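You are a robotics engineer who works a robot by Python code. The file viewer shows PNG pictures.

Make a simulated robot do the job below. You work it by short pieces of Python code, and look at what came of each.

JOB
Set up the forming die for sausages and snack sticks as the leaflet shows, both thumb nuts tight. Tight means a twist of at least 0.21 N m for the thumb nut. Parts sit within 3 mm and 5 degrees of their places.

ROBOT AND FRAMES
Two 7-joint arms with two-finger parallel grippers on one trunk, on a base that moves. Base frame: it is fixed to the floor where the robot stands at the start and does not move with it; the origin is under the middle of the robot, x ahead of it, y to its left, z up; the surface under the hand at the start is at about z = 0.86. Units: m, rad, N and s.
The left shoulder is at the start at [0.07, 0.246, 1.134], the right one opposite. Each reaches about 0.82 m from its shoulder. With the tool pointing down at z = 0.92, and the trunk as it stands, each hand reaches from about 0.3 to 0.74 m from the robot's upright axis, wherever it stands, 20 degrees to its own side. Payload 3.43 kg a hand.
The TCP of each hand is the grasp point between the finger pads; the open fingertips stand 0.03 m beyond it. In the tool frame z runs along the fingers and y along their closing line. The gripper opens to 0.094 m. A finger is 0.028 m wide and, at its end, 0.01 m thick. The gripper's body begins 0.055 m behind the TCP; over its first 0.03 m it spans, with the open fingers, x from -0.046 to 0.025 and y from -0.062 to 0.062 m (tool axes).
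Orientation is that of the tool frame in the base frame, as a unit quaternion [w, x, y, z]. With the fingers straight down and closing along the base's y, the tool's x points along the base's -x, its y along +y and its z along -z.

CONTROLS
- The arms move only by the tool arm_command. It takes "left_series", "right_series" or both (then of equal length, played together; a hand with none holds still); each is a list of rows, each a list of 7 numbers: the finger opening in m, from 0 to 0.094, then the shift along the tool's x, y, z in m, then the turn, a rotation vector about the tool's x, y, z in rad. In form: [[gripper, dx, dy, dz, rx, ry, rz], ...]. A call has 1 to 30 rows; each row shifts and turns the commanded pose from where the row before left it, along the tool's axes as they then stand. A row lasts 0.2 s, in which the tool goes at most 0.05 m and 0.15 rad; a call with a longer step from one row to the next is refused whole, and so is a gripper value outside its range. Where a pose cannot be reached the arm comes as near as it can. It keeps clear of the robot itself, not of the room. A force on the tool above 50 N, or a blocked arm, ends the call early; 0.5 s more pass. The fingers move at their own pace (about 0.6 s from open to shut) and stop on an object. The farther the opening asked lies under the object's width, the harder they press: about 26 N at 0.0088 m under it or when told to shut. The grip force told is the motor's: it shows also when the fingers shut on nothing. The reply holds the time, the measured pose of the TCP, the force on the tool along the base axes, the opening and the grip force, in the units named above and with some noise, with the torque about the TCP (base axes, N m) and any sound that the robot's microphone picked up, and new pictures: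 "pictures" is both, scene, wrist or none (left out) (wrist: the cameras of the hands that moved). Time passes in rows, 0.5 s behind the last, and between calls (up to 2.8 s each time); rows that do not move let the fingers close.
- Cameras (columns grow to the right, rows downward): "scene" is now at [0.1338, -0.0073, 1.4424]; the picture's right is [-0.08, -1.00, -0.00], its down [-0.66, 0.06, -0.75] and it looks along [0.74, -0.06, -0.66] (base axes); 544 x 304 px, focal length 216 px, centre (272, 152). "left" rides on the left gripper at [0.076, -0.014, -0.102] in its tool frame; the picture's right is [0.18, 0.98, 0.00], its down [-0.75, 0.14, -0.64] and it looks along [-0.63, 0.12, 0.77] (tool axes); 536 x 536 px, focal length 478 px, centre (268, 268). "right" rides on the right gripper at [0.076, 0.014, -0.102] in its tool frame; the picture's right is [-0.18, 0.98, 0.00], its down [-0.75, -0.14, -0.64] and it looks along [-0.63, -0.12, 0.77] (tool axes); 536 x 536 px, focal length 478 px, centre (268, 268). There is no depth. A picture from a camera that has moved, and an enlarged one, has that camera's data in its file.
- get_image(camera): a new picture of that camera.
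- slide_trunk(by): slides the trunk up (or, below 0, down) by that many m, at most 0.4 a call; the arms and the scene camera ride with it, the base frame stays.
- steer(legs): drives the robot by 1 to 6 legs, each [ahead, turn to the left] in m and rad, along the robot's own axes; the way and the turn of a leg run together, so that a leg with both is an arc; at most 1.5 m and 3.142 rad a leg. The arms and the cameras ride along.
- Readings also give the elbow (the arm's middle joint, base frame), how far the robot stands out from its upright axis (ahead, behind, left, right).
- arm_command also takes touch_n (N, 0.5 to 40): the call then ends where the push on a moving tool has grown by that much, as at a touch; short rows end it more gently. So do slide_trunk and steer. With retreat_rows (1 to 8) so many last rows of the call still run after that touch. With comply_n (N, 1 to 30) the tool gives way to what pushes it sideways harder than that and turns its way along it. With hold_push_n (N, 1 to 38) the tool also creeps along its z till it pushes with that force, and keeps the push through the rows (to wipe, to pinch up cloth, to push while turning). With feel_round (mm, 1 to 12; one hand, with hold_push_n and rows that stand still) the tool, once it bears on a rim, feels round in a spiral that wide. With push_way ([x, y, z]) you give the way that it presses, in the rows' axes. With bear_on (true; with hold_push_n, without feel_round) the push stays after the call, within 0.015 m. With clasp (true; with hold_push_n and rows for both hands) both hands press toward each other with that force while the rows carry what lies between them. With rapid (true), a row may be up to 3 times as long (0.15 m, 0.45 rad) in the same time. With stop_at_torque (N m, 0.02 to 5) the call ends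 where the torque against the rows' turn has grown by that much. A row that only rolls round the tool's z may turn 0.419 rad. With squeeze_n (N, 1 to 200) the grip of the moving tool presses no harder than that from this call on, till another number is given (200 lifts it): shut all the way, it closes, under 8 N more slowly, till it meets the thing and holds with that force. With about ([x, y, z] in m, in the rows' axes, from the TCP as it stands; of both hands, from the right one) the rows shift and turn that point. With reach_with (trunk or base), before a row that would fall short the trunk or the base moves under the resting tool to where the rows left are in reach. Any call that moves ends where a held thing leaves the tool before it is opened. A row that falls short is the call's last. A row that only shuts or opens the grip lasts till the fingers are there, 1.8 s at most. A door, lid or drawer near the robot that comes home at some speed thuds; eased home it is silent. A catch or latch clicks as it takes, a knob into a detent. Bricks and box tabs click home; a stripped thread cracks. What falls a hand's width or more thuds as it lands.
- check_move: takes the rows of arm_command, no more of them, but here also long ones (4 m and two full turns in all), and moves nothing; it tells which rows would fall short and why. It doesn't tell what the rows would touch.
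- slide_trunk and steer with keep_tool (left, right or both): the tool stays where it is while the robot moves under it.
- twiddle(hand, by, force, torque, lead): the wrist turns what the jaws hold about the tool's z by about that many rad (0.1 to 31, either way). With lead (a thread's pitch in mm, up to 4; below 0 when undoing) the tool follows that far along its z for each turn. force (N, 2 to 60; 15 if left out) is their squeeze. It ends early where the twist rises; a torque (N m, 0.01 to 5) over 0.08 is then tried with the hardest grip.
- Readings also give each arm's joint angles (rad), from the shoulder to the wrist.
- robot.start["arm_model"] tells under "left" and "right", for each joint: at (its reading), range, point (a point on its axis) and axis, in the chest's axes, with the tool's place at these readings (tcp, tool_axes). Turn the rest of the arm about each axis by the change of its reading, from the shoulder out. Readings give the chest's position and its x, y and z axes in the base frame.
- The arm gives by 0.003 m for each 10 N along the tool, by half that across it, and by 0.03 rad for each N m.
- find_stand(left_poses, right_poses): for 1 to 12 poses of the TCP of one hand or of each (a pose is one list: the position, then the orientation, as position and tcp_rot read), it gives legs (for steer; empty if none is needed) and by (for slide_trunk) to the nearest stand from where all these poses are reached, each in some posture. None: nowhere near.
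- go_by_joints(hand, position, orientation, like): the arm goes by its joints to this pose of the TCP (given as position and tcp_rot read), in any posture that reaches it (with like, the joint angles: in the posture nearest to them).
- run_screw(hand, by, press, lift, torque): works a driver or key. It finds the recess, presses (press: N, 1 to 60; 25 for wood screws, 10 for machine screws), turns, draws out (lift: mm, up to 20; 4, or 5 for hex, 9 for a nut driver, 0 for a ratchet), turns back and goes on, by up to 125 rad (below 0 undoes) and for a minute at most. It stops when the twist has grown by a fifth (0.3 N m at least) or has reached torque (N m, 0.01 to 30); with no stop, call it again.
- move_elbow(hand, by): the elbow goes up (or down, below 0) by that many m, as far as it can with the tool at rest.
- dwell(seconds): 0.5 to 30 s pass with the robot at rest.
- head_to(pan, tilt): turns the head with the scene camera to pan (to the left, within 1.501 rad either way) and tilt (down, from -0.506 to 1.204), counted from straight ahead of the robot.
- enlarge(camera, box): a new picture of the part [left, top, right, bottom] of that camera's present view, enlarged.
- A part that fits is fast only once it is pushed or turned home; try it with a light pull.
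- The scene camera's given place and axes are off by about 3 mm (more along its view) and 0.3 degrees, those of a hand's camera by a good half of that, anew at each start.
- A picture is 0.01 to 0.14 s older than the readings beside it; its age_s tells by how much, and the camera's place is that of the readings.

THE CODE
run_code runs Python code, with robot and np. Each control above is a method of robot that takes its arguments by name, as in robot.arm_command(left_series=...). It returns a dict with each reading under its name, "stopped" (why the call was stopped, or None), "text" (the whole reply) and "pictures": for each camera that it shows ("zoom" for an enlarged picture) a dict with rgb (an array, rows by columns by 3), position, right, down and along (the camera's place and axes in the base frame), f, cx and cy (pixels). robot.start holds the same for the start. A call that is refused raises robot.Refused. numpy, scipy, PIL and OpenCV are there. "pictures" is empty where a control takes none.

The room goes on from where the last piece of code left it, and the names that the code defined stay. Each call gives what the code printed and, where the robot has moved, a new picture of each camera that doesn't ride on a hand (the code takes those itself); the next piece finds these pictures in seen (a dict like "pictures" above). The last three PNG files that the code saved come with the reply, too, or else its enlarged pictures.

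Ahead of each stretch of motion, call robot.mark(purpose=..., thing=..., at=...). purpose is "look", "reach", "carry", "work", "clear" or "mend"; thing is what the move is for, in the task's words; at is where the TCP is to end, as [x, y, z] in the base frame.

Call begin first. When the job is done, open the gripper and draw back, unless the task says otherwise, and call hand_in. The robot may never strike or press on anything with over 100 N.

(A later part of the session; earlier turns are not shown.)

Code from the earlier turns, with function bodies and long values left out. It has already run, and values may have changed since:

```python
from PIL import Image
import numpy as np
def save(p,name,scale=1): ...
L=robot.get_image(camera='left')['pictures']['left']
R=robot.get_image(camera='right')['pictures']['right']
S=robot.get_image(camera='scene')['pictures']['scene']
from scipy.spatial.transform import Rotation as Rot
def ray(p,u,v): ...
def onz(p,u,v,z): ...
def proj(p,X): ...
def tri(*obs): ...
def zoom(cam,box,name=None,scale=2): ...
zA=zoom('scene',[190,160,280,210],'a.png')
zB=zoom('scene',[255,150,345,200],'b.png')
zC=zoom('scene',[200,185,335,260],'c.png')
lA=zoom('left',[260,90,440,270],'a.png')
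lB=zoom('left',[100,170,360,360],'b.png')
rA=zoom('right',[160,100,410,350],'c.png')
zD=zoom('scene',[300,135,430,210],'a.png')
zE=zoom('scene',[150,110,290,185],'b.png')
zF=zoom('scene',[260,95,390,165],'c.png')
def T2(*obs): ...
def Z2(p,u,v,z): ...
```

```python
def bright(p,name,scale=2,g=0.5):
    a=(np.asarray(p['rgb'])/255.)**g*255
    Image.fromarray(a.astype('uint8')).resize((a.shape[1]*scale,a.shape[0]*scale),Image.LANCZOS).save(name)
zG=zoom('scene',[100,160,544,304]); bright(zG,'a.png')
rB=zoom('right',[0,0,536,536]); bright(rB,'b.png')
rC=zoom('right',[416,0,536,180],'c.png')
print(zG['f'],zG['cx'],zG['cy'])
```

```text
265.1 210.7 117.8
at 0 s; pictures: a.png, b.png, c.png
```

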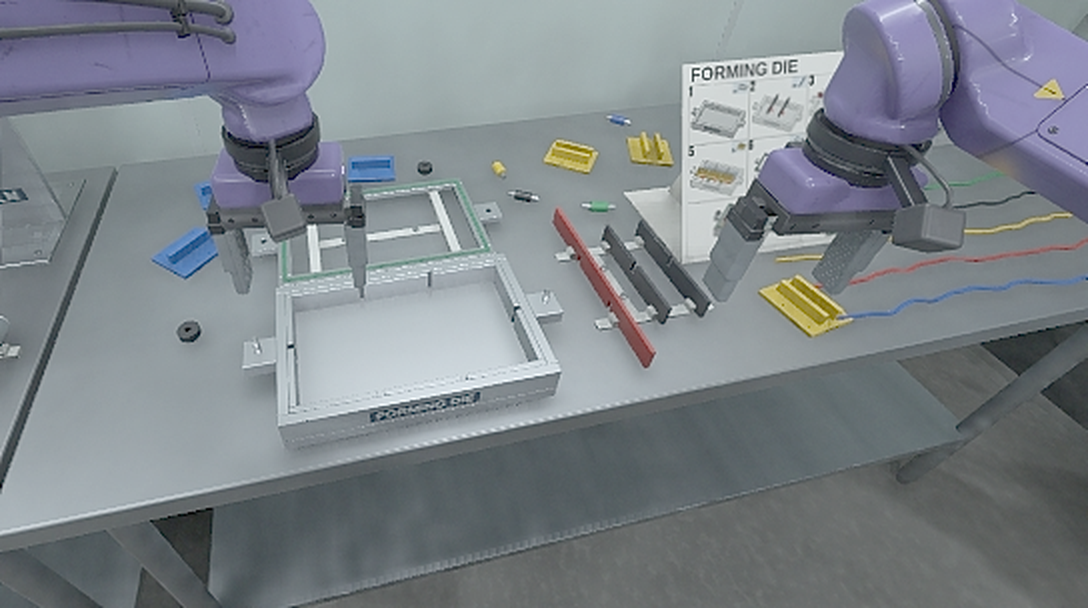

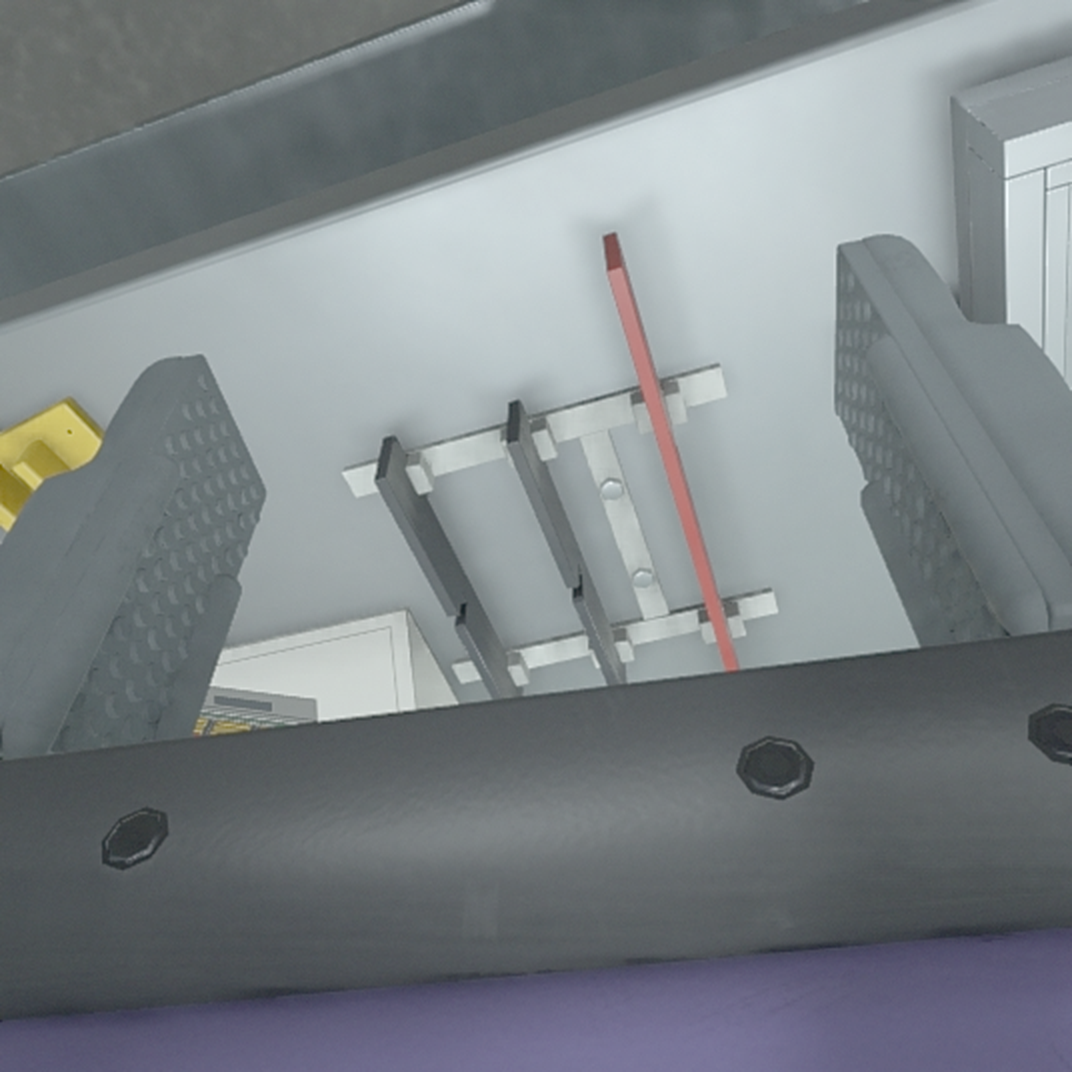

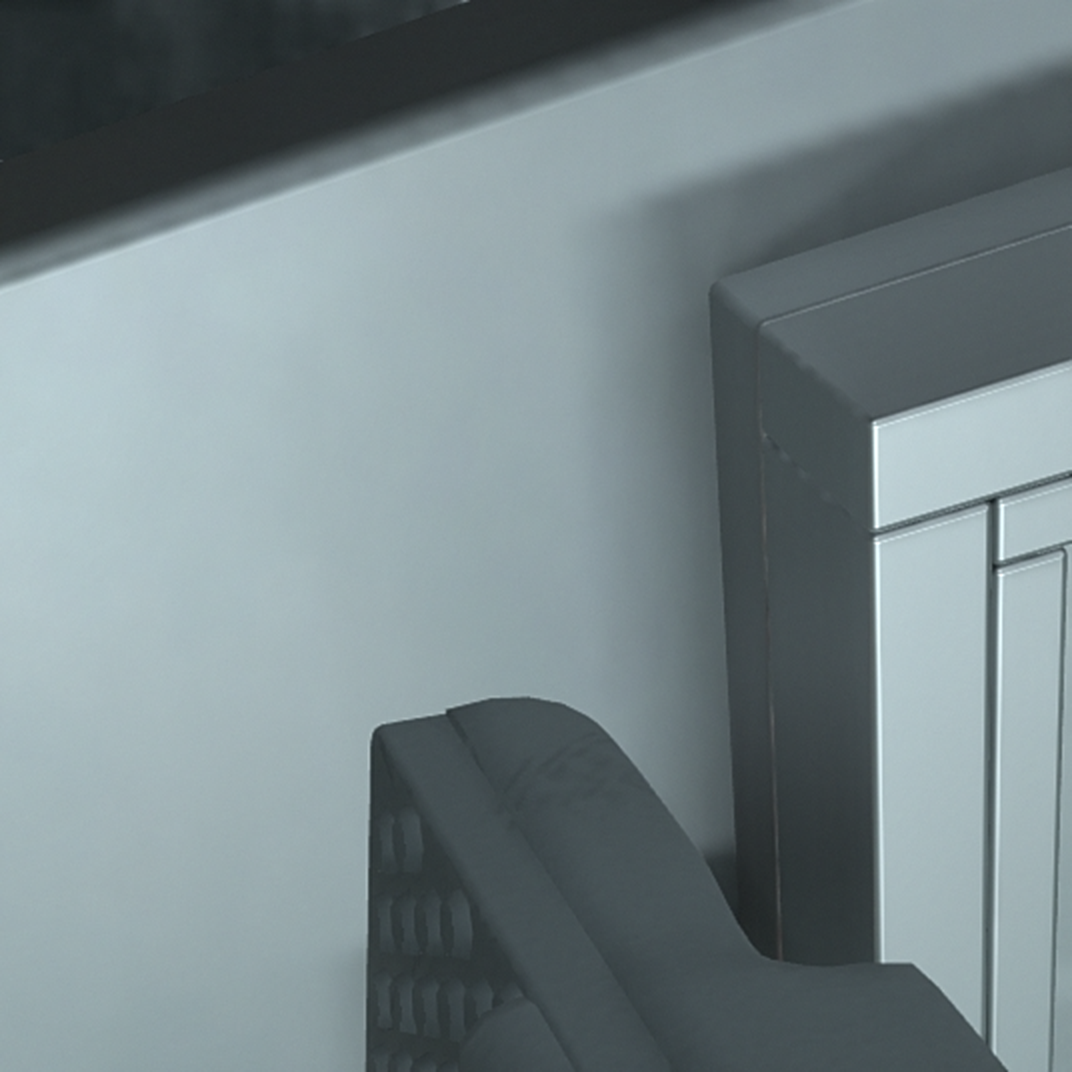

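```python
def line3(p1,a1,b1,p2,a2,b2):
    o,d1=ray(p2,a2[0]/2,a2[1]/2);_,d2=ray(p2,b2[0]/2,b2[1]/2);n=np.cross(d1,d2)
    out=[]
    for q in (a1,b1):
        oo,d=ray(p1,q[0]/2,q[1]/2); out.append(oo+d*((o-oo)@n)/(d@n))
    return out
th0=np.radians(7.5); fw=np.array([np.cos(th0),np.sin(th0),0]); lf=np.array([-np.sin(th0),np.cos(th0),0])
def tb(X): return np.array([X@fw,X@lf,X[2]])
print('shelf',[tb(x) for x in line3(zG,(330,598),(900,457),rB,(0,177),(480,0))])
print('table',[tb(x) for x in line3(zG,(0,532),(1088,304),rB,(0,328),(985,0))])
print('leg foot',tb(Z2(zG,903,480,0)))
for z in (0.9,0.91):
  print(z)
  for k,(p,u,v) in {'FL':(zC,107,364),'FR':(zC,1041,181),'BL':(zA,272,162),'BR':(zB,612,113),'iFL':(zC,166,297),'iFR':(zC,968,143),'iBL':(zA,349,206),'iBR':(zB,571,168),'sF1a':(zC,435,247),'sF1b':(zC,456,243),'sF2a':(zC,706,195),'sF2b':(zC,727,191),'sB2a':(zB,235,218),'sB2b':(zB,261,214),'sLa':(zA,357,438),'sLb':(zA,358,462),'sRa':(zB,664,373),'sRb':(zB,674,395),
    'lBL':(lA,370,1026),'liBL':(lA,245,904),'lsLa':(lA,308,367),'lsLb':(lA,316,303),'lsB1a':(lB,364,425),'lsB1b':(lB,323,423),'lFL':(L,579/.8,0),'rFR':(rC,873,421),'rFR2':(rC,995,566)}.items():
    print('  ',k,tb(Z2(p,u,v,z)))
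```

```text
shelf [array([0.4953, 0.0946, 0.1209]), array([ 0.4896, -1.3414,  0.133 ])]
table [array([0.4381, 0.373 , 0.8246]), array([ 0.4295, -1.1017,  0.844 ])]
leg foot [ 0.4713 -1.4277  0.    ]
0.9
   FL [0.4537 0.0665 0.9   ]
   FR [ 0.454  -0.2665  0.9   ]
   BL [0.6648 0.066  0.9   ]
   BR [ 0.6634 -0.2658  0.9   ]
   iFL [0.4746 0.0463 0.9   ]
   iFR [ 0.4752 -0.2467  0.9   ]
   iBL [0.6434 0.0454 0.9   ]
   iBR [ 0.6436 -0.2463  0.9   ]
   sF1a [ 0.4741 -0.047   0.9   ]
   sF1b [ 0.4741 -0.0545  0.9   ]
   sF2a [ 0.4743 -0.1459  0.9   ]
   sF2b [ 0.4743 -0.1537  0.9   ]
   sB2a [ 0.6447 -0.1452  0.9   ]
   sB2b [ 0.6447 -0.1529  0.9   ]
   sLa [0.5632 0.0461 0.9   ]
   sLb [0.5556 0.0461 0.9   ]
   sRa [ 0.5628 -0.2461  0.9   ]
   sRb [ 0.5549 -0.2461  0.9   ]
   lBL [0.6697 0.0679 0.9   ]
   liBL [0.6485 0.0475 0.9   ]
   lsLa [0.5664 0.0471 0.9   ]
   lsLb [0.5581 0.0471 0.9   ]
   lsB1a [ 0.6499 -0.0469  0.9   ]
   lsB1b [ 0.6498 -0.0551  0.9   ]
   lFL [0.4671 0.0659 0.9   ]
   rFR [ 0.4597 -0.258   0.9   ]
   rFR2 [ 0.4812 -0.2447  0.9   ]
0.91
   FL [0.4478 0.0648 0.91  ]
   FR [ 0.4481 -0.262   0.91  ]
   BL [0.655  0.0644 0.91  ]
   BR [ 0.6536 -0.2613  0.91  ]
   iFL [0.4682 0.045  0.91  ]
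   iFR [ 0.4689 -0.2426  0.91  ]
   iBL [0.634  0.0441 0.91  ]
   iBR [ 0.6342 -0.2422  0.91  ]
   sF1a [ 0.4678 -0.0466  0.91  ]
   sF1b [ 0.4678 -0.0539  0.91  ]
   sF2a [ 0.468  -0.1436  0.91  ]
   sF2b [ 0.468  -0.1514  0.91  ]
   sB2a [ 0.6353 -0.143   0.91  ]
   sB2b [ 0.6352 -0.1505  0.91  ]
   sLa [0.5553 0.0448 0.91  ]
   sLb [0.5478 0.0448 0.91  ]
   sRa [ 0.5548 -0.242   0.91  ]
   sRb [ 0.5471 -0.242   0.91  ]
   lBL [0.6616 0.066  0.91  ]
   liBL [0.6411 0.0462 0.91  ]
   lsLa [0.5616 0.0458 0.91  ]
   lsLb [0.5534 0.0459 0.91  ]
   lsB1a [ 0.6424 -0.0452  0.91  ]
   lsB1b [ 0.6423 -0.0532  0.91  ]
   lFL [0.4653 0.0641 0.91  ]
   rFR [ 0.4552 -0.2616  0.91  ]
   rFR2 [ 0.476  -0.2487  0.91  ]
at 0 s; pictures: none, as the robot has not moved
```

```python
r=robot.get_image(camera='left'); print(r.keys()); print(r['text'])
def bt(f,l,z): return fw*f+lf*l+np.array([0,0,z])
def Rdown(yaw):  # yaw 0: tool x = -base x
    return Rot.from_euler('z',yaw)*Rot.from_matrix(np.diag([-1.,1,-1]))
def q_of(R): x,y,z,w=R.as_quat(); return [float(w),float(x),float(y),float(z)]
def R_of(q): return Rot.from_quat([q[1],q[2],q[3],q[0]])
def pose(p,yaw): return [float(x) for x in p]+q_of(Rdown(yaw))
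for k,(p,u,v,z) in {'blue1':(zE,215,395,.867),'blue2':(zE,790,126,.867),'blue3 corner':(zE,225,180,.867),'blue3 c2':(zE,255,257,.867),'nut2':(zE,958,116,.876),'y1':(zF,611,220,.867),'y2':(zF,881,198,.867),'holeL':(zE,447,358,.88),'holeR':(zF,329,402,.88),'leafBL':(zD,651,232,.858)}.items(): print(k,tb(Z2(p,u,v,z)))
o,d=ray(S,378.5,82); X=Z2(zD,651,232,.858); t=(X-o)[:2]@d[:2]/(d[:2]@d[:2]); print('leaf top',o+t*d)
print(robot.find_stand(right_poses=[pose(bt(.61,-.52,.9),th0),pose(bt(.557,-.05,.92),th0),pose(bt(.557,-.1,.92),th0+np.pi/2)])['text'])
print(robot.find_stand(left_poses=[pose(bt(.98,.18,.9),th0),pose(bt(.975,-.11,.9),th0),pose(bt(.6,0,.92),th0),pose(bt(.6,-.2,.92),th0)])['text'])
print(robot.find_stand(right_poses=[pose(bt(.93,-.5,.9),th0-.5),pose(bt(.91,-.66,.9),th0-1.57),pose(bt(.51,0,.92),th0),pose(bt(.51,-.2,.92),th0)])['text'])
```

```text
dict_keys(['stopped', 'text', 'taken', 'pictures'])
taken
blue1 [0.801  0.2021 0.867 ]
blue2 [ 0.9727 -0.1108  0.867 ]
blue3 corner [0.9879 0.2154 0.867 ]
blue3 c2 [0.9105 0.1923 0.867 ]
nut2 [ 0.9486 -0.2088  0.876 ]
y1 [ 0.9282 -0.4983  0.867 ]
y2 [ 0.9162 -0.662   0.867 ]
holeL [0.7892 0.087  0.88  ]
holeR [ 0.7885 -0.2835  0.88  ]
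leafBL [ 0.6218 -0.5483  0.858 ]
leaf top [ 0.7375 -0.383   1.1645]
legs: [[0.15, 0.0]]
by: 0.0
legs: None
by: None
legs: [[0.0, -1.03], [0.4373, 0.0], [0.0, 2.077]]
by: -0.1
at 0 s; pictures: scene
```

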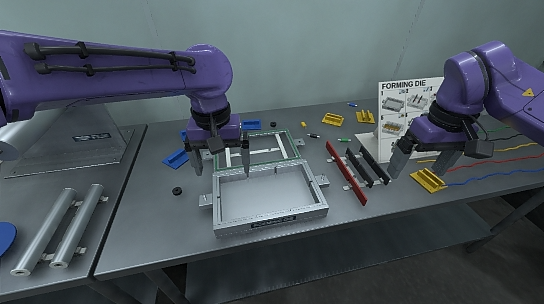

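```python
from scipy.spatial.transform import Slerp
ST=dict(robot.start)
def upd(r,show=True):
    ST.update({k:v for k,v in r.items() if k!='pictures'})
    if show:
        print('t',r.get('clock'),'stopped',r.get('stopped'),'base',r.get('robot x, y, heading'),'chest',r.get('chest position'))
        for h in ('left','right'):
            if h+'_position' in r:
                p,Rr=cur(h); e=(Rr*Rdown(th0).inv()).as_rotvec()
                print(' ',h,'tb',tb(p),'rv',np.degrees(tb(e)).round(2),'F',r[h+'_force'],'M',r[h+'_moment'],'w',r[h+'_width'],'g',r[h+'_grip_force'],'q',r[h+'_joint angles'],'elb',tb(np.array(r[h+'_elbow'])).round(3))
        known=set(robot.start.keys())
        for k in r:
            if k not in known: print('  *',k,r[k])
    return r
def cur(h): return np.array(ST[h+'_position'],float),R_of(ST[h+'_tcp_rot'])
def plan(h,wps,v=0.04,w=0.13,blend=0.04,start=None,n=None,g0=None,ease=(2,3)):
    """wps: list of (pos,Rot,grip). returns rows"""
    p0,R0=start if start is not None else cur(h)
    if g0 is None: g0=GR[h]
    P=[p0]+[np.array(x[0],float) for x in wps]; Rs=[R0]+[x[1] for x in wps]; G=[g0]+[x[2] for x in wps]
    m=len(P); sl=Slerp(np.arange(m),Rot.concatenate(Rs)); P=np.array(P)
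    Ls=np.linalg.norm(np.diff(P,axis=0),axis=1)+1e-9
    s=np.linspace(0,m-1,200*(m-1)+1)
    X=np.stack([np.interp(s,np.arange(m),P[:,k]) for k in range(3)],1)
    for i in range(1,m-1):
        b=blend[i-1] if hasattr(blend,'__len__') else blend
        a=min(0.5,b/Ls[i-1]); c=min(0.5,b/Ls[i])
        idx=(s>=i-a)&(s<=i+c); t=np.where(s[idx]<i,(s[idx]-(i-a))/a/2,0.5+(s[idx]-i)/c/2)[:,None]
        A=P[i]+(P[i-1]-P[i])*a; C=P[i]+(P[i+1]-P[i])*c
        X[idx]=(1-t)**2*A+2*t*(1-t)*P[i]+t**2*C
    RR=sl(s); dth=(RR[:-1].inv()*RR[1:]).magnitude()
    cost=np.r_[0,np.cumsum(np.maximum(np.linalg.norm(np.diff(X,axis=0),axis=1)/v,dth/w)+1e-9)]
    def prof(N): 
        k=np.arange(N); return np.minimum(1,np.minimum((k+1)/(ease[0]+1),(N-k)/(ease[1]+1)))
    N=1
    while prof(N).sum()<cost[-1]: N+=1
    if n is not None: N=max(N,n)
    c=np.cumsum(prof(N)); c=c/c[-1]*cost[-1]
    ss=np.clip(np.interp(c,cost,s),0,m-1); rows=[]; pp,Rp=p0,R0
    for t in ss:
        p=np.array([np.interp(t,s,X[:,k]) for k in range(3)]); Rr=sl(t)
        rows.append([float(np.interp(t,np.arange(m),G))]+[float(x) for x in Rp.inv().apply(p-pp)]+[float(x) for x in (Rp.inv()*Rr).as_rotvec()])
        pp,Rp=p,Rr
    return rows
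GR={'left':0.094,'right':0.094}
def run(rowsd,show=True,**kw):
    n=max(len(x) for x in rowsd.values()); k=int(np.ceil(n/30)); cuts=np.linspace(0,n,k+1).round().astype(int)
    for a,b in zip(cuts[:-1],cuts[1:]):
        r=robot.arm_command(**{h+'_series':x[a:b] for h,x in rowsd.items()},**kw)
        for h,x in rowsd.items(): GR[h]=x[b-1][0]
        upd(r,show and (b==n or bool(r['stopped'])))
        if r['stopped']: break
    return r
def check(rowsd):
    d={}
    for h,x in rowsd.items():
        while len(x)>30:
            y=[]
            for i in range(0,len(x),2):
                if i+1==len(x): y.append(x[i]); break
                Ra=Rot.from_rotvec(x[i][4:]); y.append([x[i+1][0]]+list(np.array(x[i][1:4])+Ra.apply(x[i+1][1:4]))+list((Ra*Rot.from_rotvec(x[i+1][4:])).as_rotvec()))
            x=y
        d[h+'_series']=[[float(a) for a in b] for b in x]
    return robot.check_move(**d)['text']
# keep the start pictures for calibration
lC=zoom('left',[80,0,380,300]); lD=zoom('left',[270,0,390,120]); lE=zoom('left',[100,0,220,120])
robot.mark(purpose='reach',thing='black divider',at=[0.635,-0.275,1.126])
r=upd(robot.steer(legs=[[0.16,float(th0)]]))
print(r['text'])
print({k:v for k,v in r['pictures']['scene'].items() if k!='rgb'})
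```

```text
t 1.9 stopped None base [0.1612, 0.0092, 0.129] chest [0.1612, 0.0102, 1.1335]
  left tb [0.6444 0.0656 1.1179] rv [ 0.12  0.11 -0.05] F [0.0, 0.6, 0.7] M [-0.03, 0.03, 0.04] w 0.0941 g 0.1 q [2.731, 0.075, 0.56, 1.592, 0.14, -1.478, 1.023] elb [0.368 0.24  1.387]
  right tb [ 0.5942 -0.357   1.1239] rv [-0.11  0.01 -0.16] F [0.4, 0.0, 0.3] M [-0.03, 0.03, 0.0] w 0.0938 g 0.1 q [2.44, 1.232, 1.105, 1.873, 1.084, 2.323, 2.909] elb [ 0.318 -0.52   1.215]
clock: 1.9
left_position: [0.6303, 0.1491, 1.1179]
left_tcp_rot: [-0.001, -0.065, 0.998, 0.001]
left_force: [0.0, 0.6, 0.7]
left_moment: [-0.03, 0.03, 0.04]
left_width: 0.0941
left_grip_force: 0.1
left_joint angles: [2.731, 0.075, 0.56, 1.592, 0.14, -1.478, 1.023]
left_elbow: [0.3334, 0.286, 1.3869]
right_position: [0.6357, -0.2764, 1.1239]
right_tcp_rot: [0.0, -0.064, 0.998, -0.001]
right_force: [0.4, 0.0, 0.3]
right_moment: [-0.03, 0.03, 0.0]
right_width: 0.0938
right_grip_force: 0.1
right_joint angles: [2.44, 1.232, 1.105, 1.873, 1.084, 2.323, 2.909]
right_elbow: [0.3832, -0.4744, 1.2149]
trunk travel left (down, up): [-0.714, 0.126]
robot x, y, heading: [0.1612, 0.0092, 0.129]
stands out: [0.545, 0.272, 0.318, 0.582]
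chest position: [0.1612, 0.0102, 1.1335]
chest axes: [[0.9917, 0.1285, -0.0017], [-0.1285, 0.9917, -0.0001], [0.0017, 0.0003, 1.0]]
head pan, tilt: [-0.084, 0.726]
{'position': array([0.295 , 0.0208, 1.4422]), 'right': array([ 0.0451, -0.999 ,  0.0002]), 'down': array([-0.6648, -0.0302, -0.7464]), 'along': array([ 0.7457,  0.0335, -0.6654]), 'f': 216.3, 'cx': 272.0, 'cy': 152.0, 'age_s': 0.048}
at 2 s; pictures: scene, 027_zoom.png, 028_zoom.png, 029_zoom.png
```

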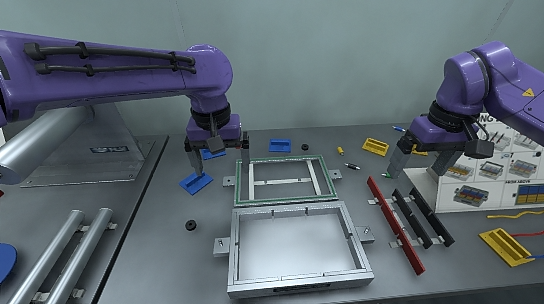

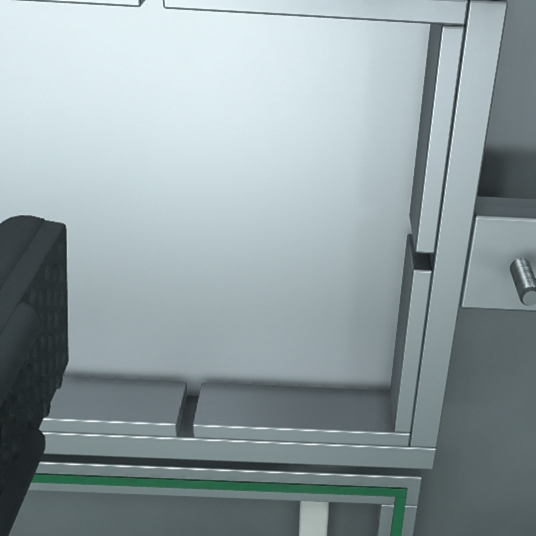

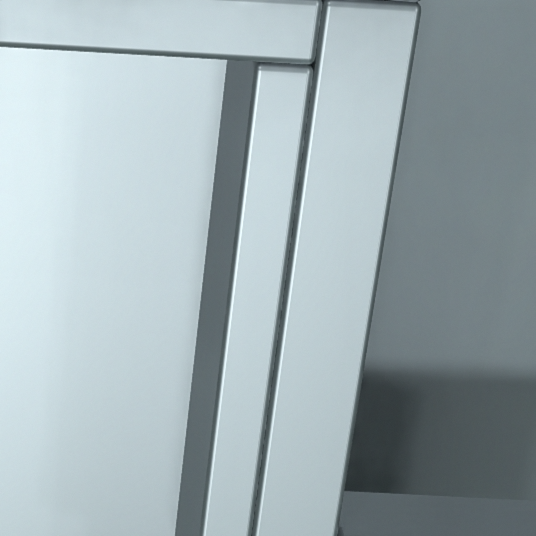

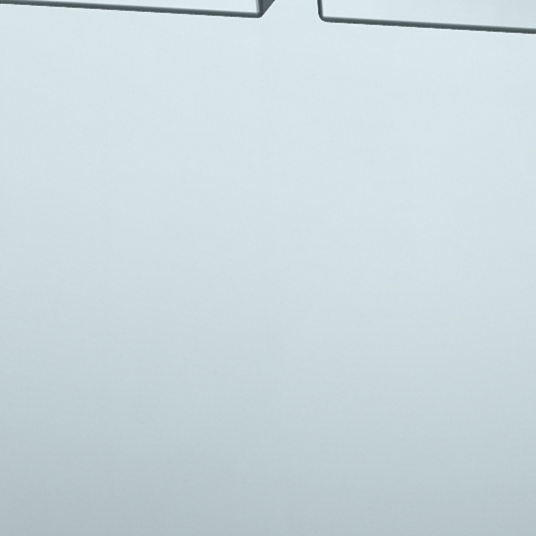

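```python
S2=robot.get_image(camera='scene')['pictures']['scene']
a=zoom('scene',[436,152,544,214],'a.png'); lf1=a
a=zoom('scene',[454,112,544,162],'b.png')
R2=robot.get_image(camera='right')['pictures']['right']; save(R2,'c.png',2)
print({k:v for k,v in S2.items() if k!='rgb'})
```

```text
{'position': array([0.295 , 0.0208, 1.4422]), 'right': array([ 0.0451, -0.999 ,  0.0002]), 'down': array([-0.6648, -0.0302, -0.7464]), 'along': array([ 0.7457,  0.0335, -0.6654]), 'f': 216.3, 'cx': 272.0, 'cy': 152.0, 'age_s': 0.048}
at 2 s; pictures: a.png, b.png, c.png
```

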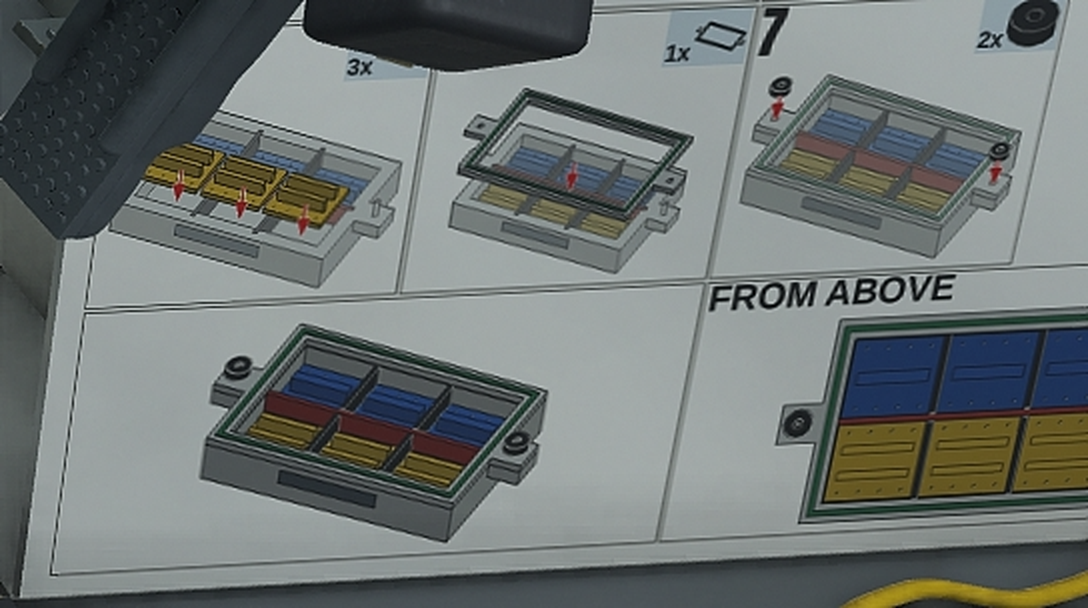

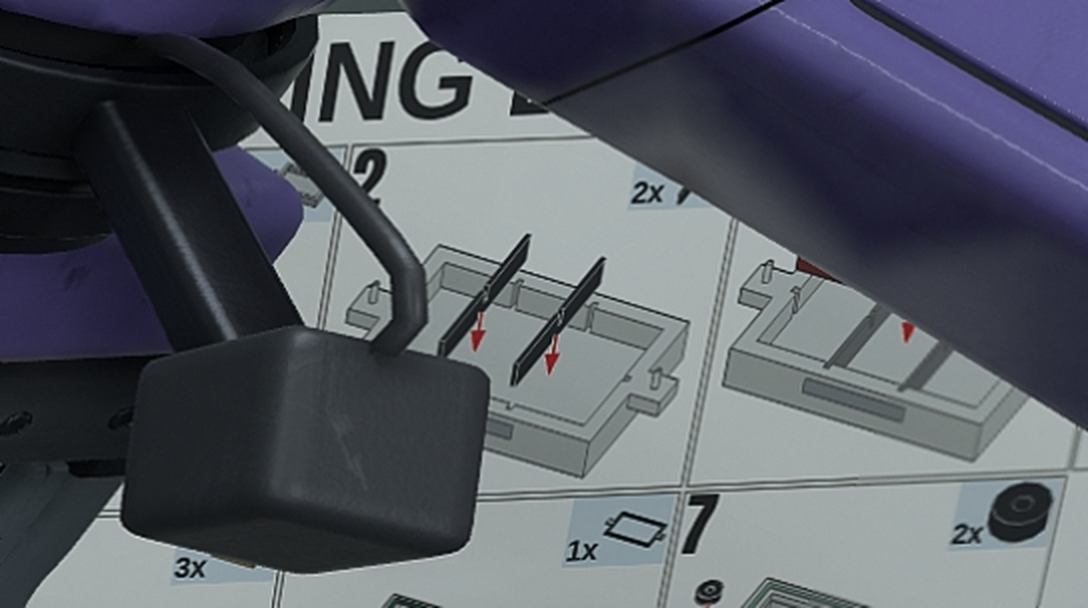

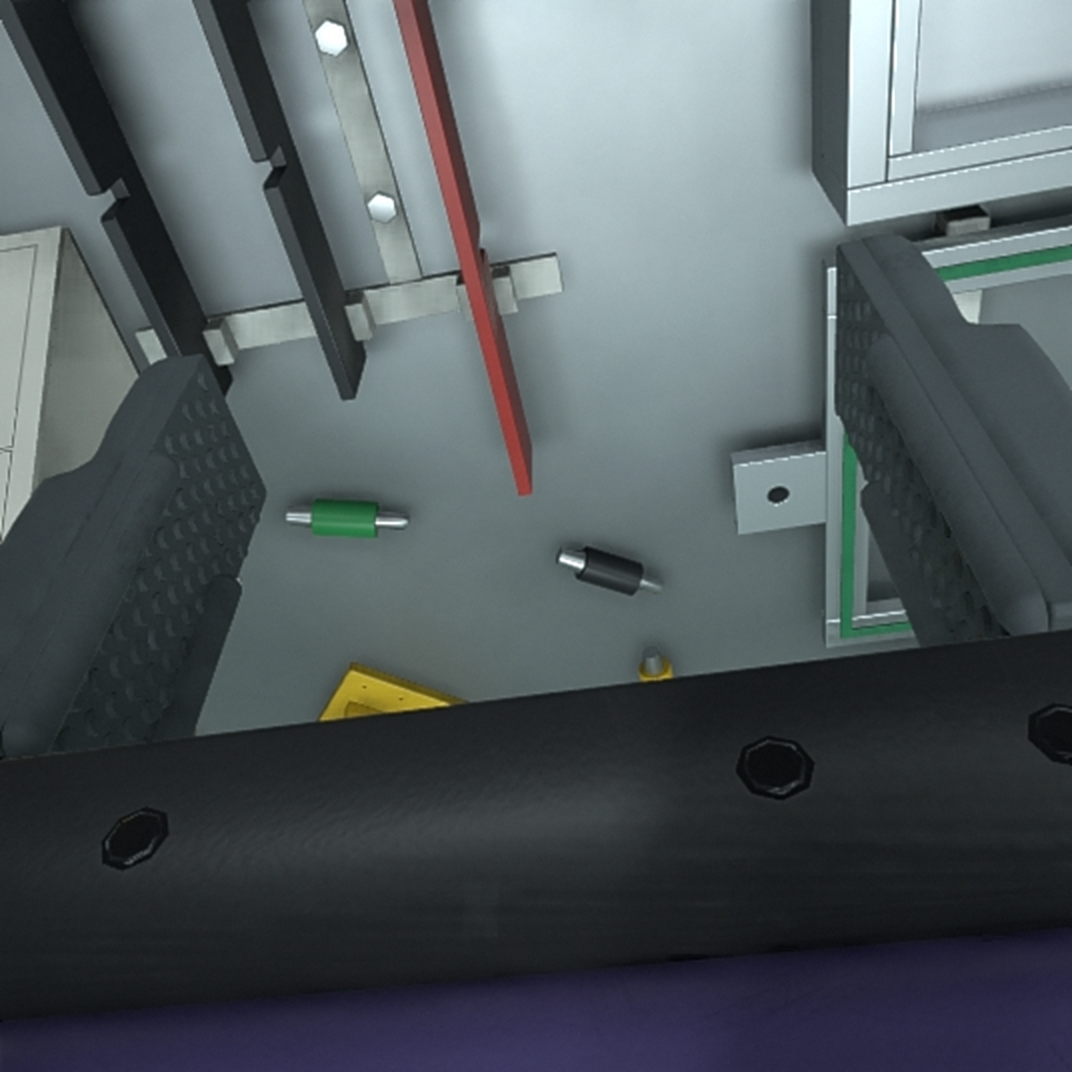

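```python
s2A=zoom('scene',[210,194,310,250],'a.png')
s2B=zoom('scene',[285,194,385,250],'b.png')
s2C=zoom('scene',[220,220,380,304],'c.png')
```

```text
at 2 s; pictures: a.png, b.png, c.png
```

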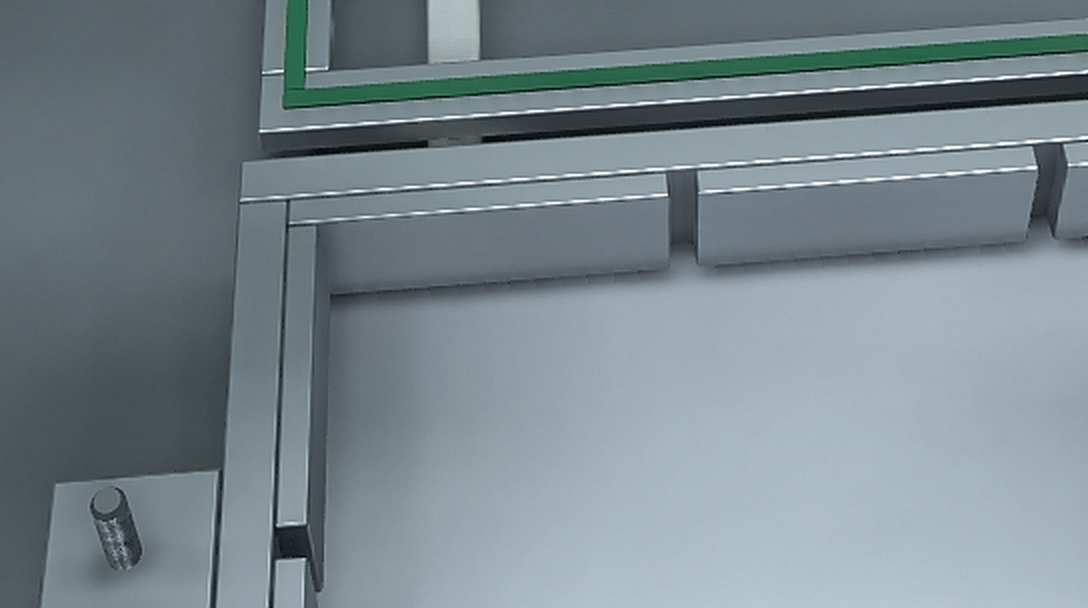

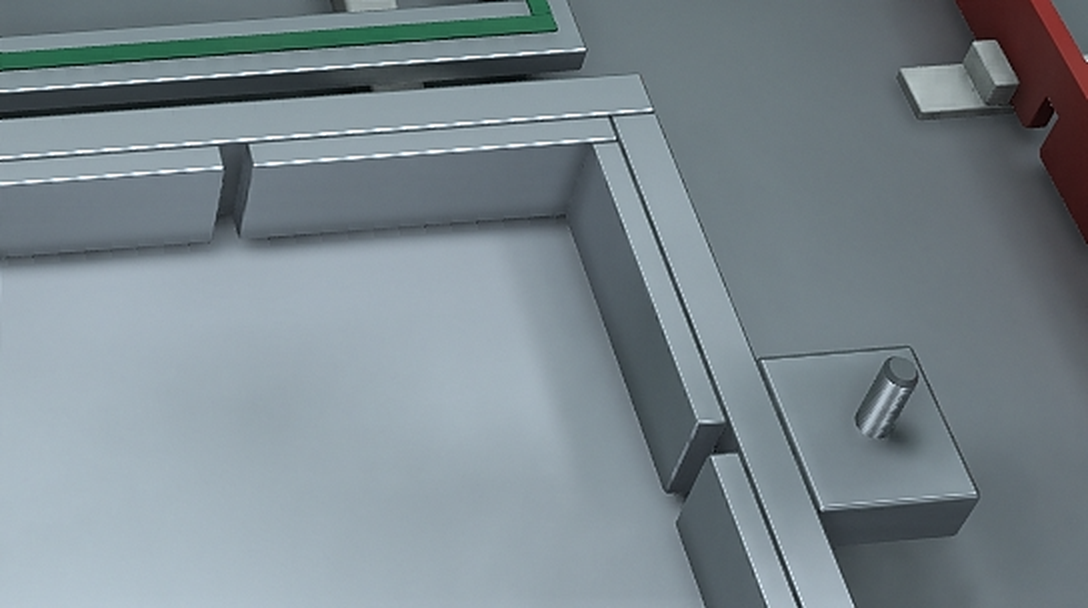

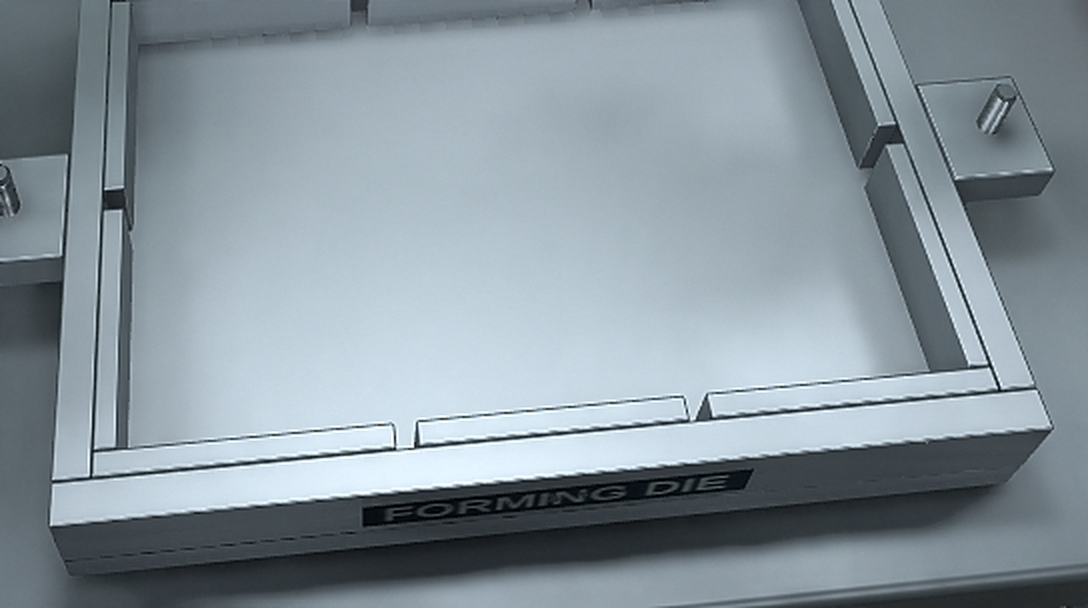

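```python
r2A=zoom('right',[20,0,300,280],'a.png')
r2B=zoom('right',[346,0,536,190],'b.png')
l2=zoom('left',[0,0,536,536],'c.png')
```

```text
at 2 s; pictures: a.png, b.png, c.png
```

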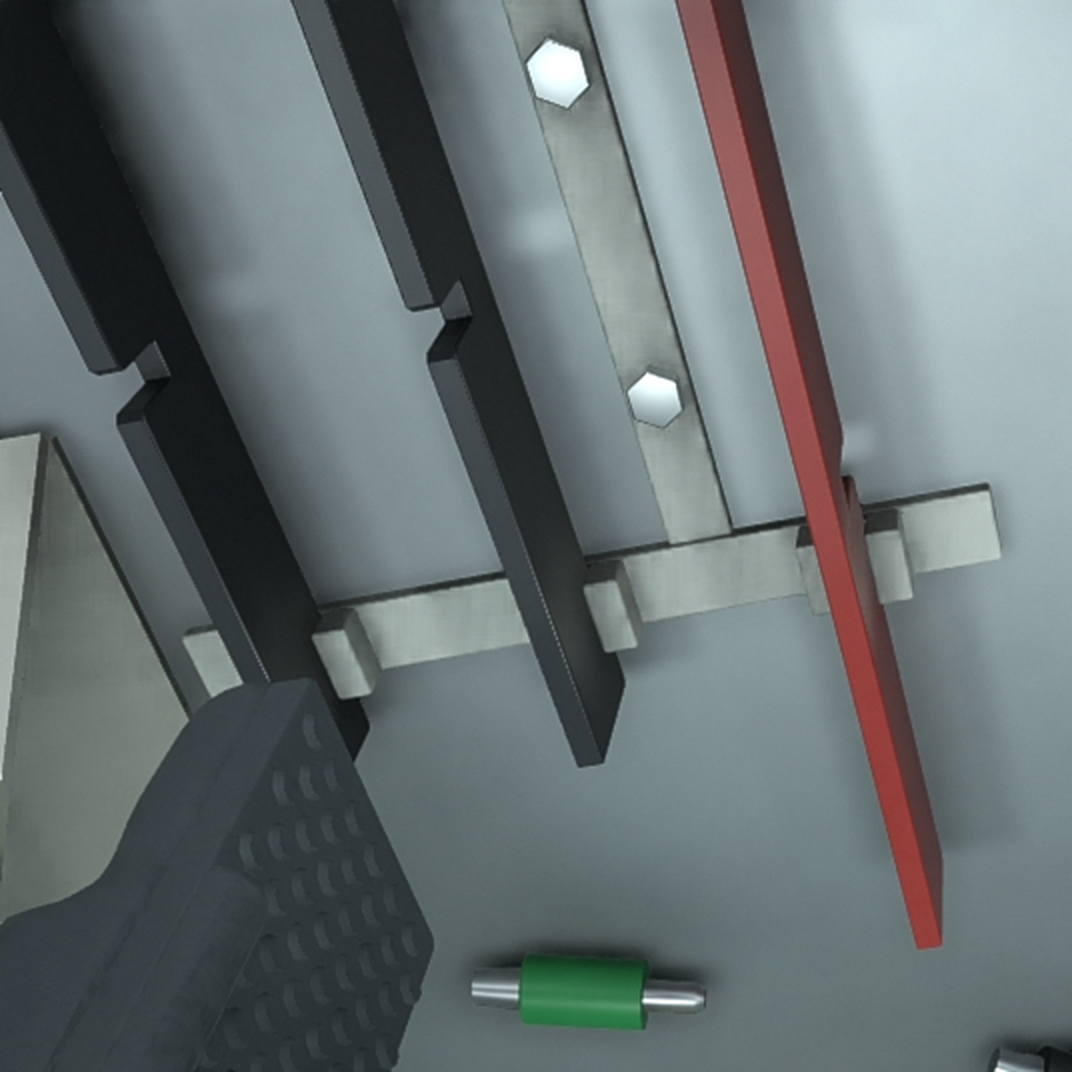

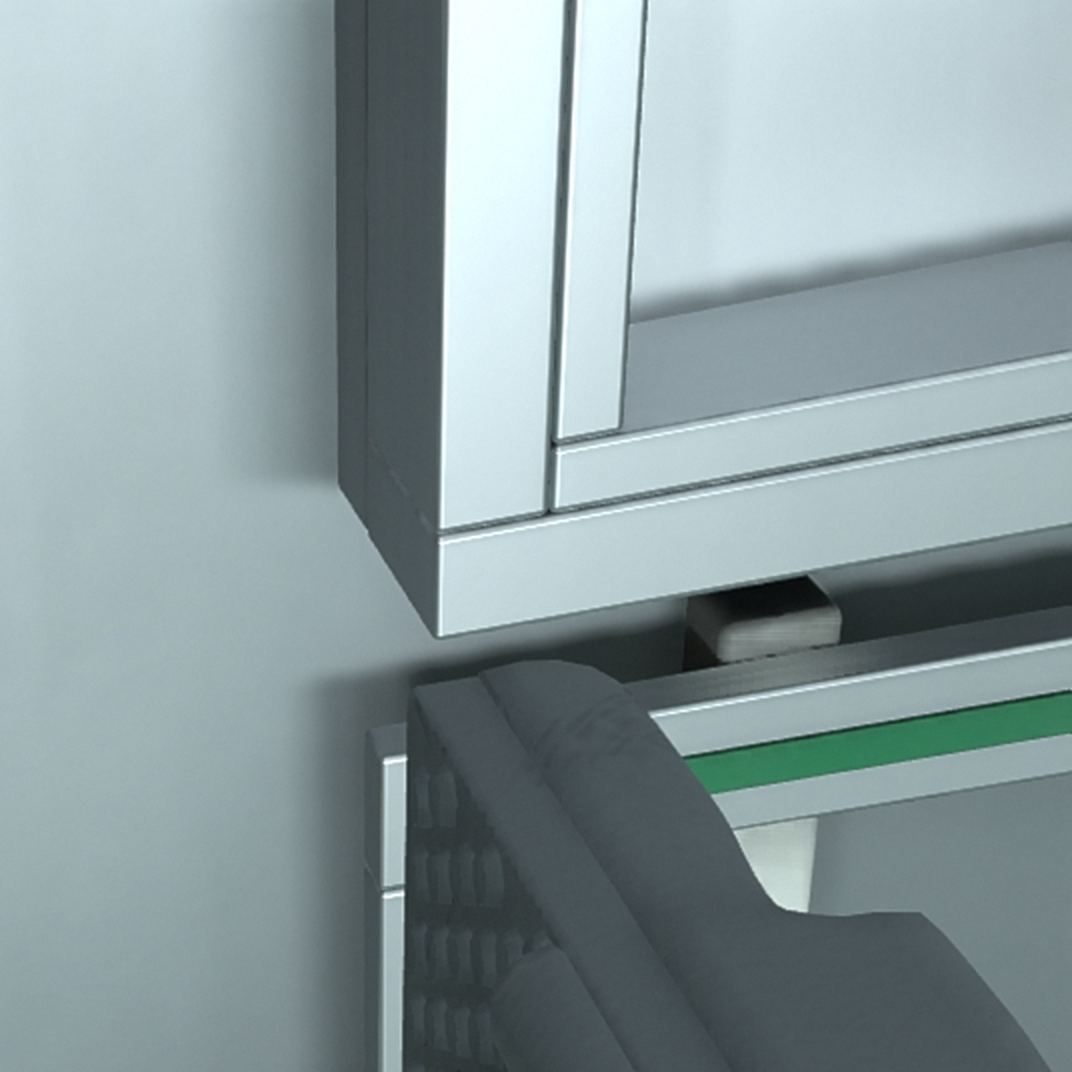

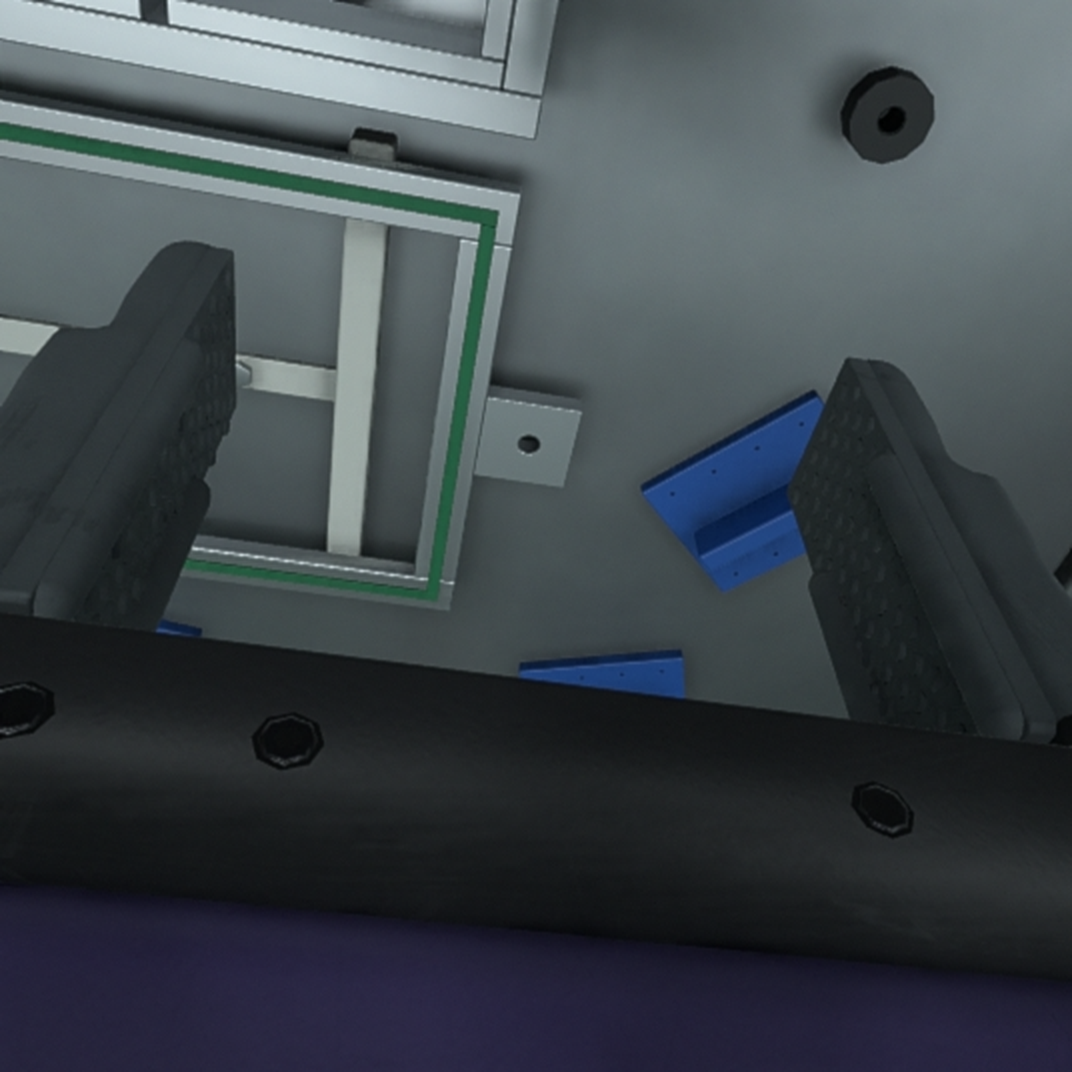

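```python
s2D=zoom('scene',[215,135,350,210],'a.png')
s2E=zoom('scene',[355,170,470,280],'b.png')
s2F=zoom('scene',[345,115,445,170],'c.png')
```

```text
at 2 s; pictures: a.png, b.png, c.png
```

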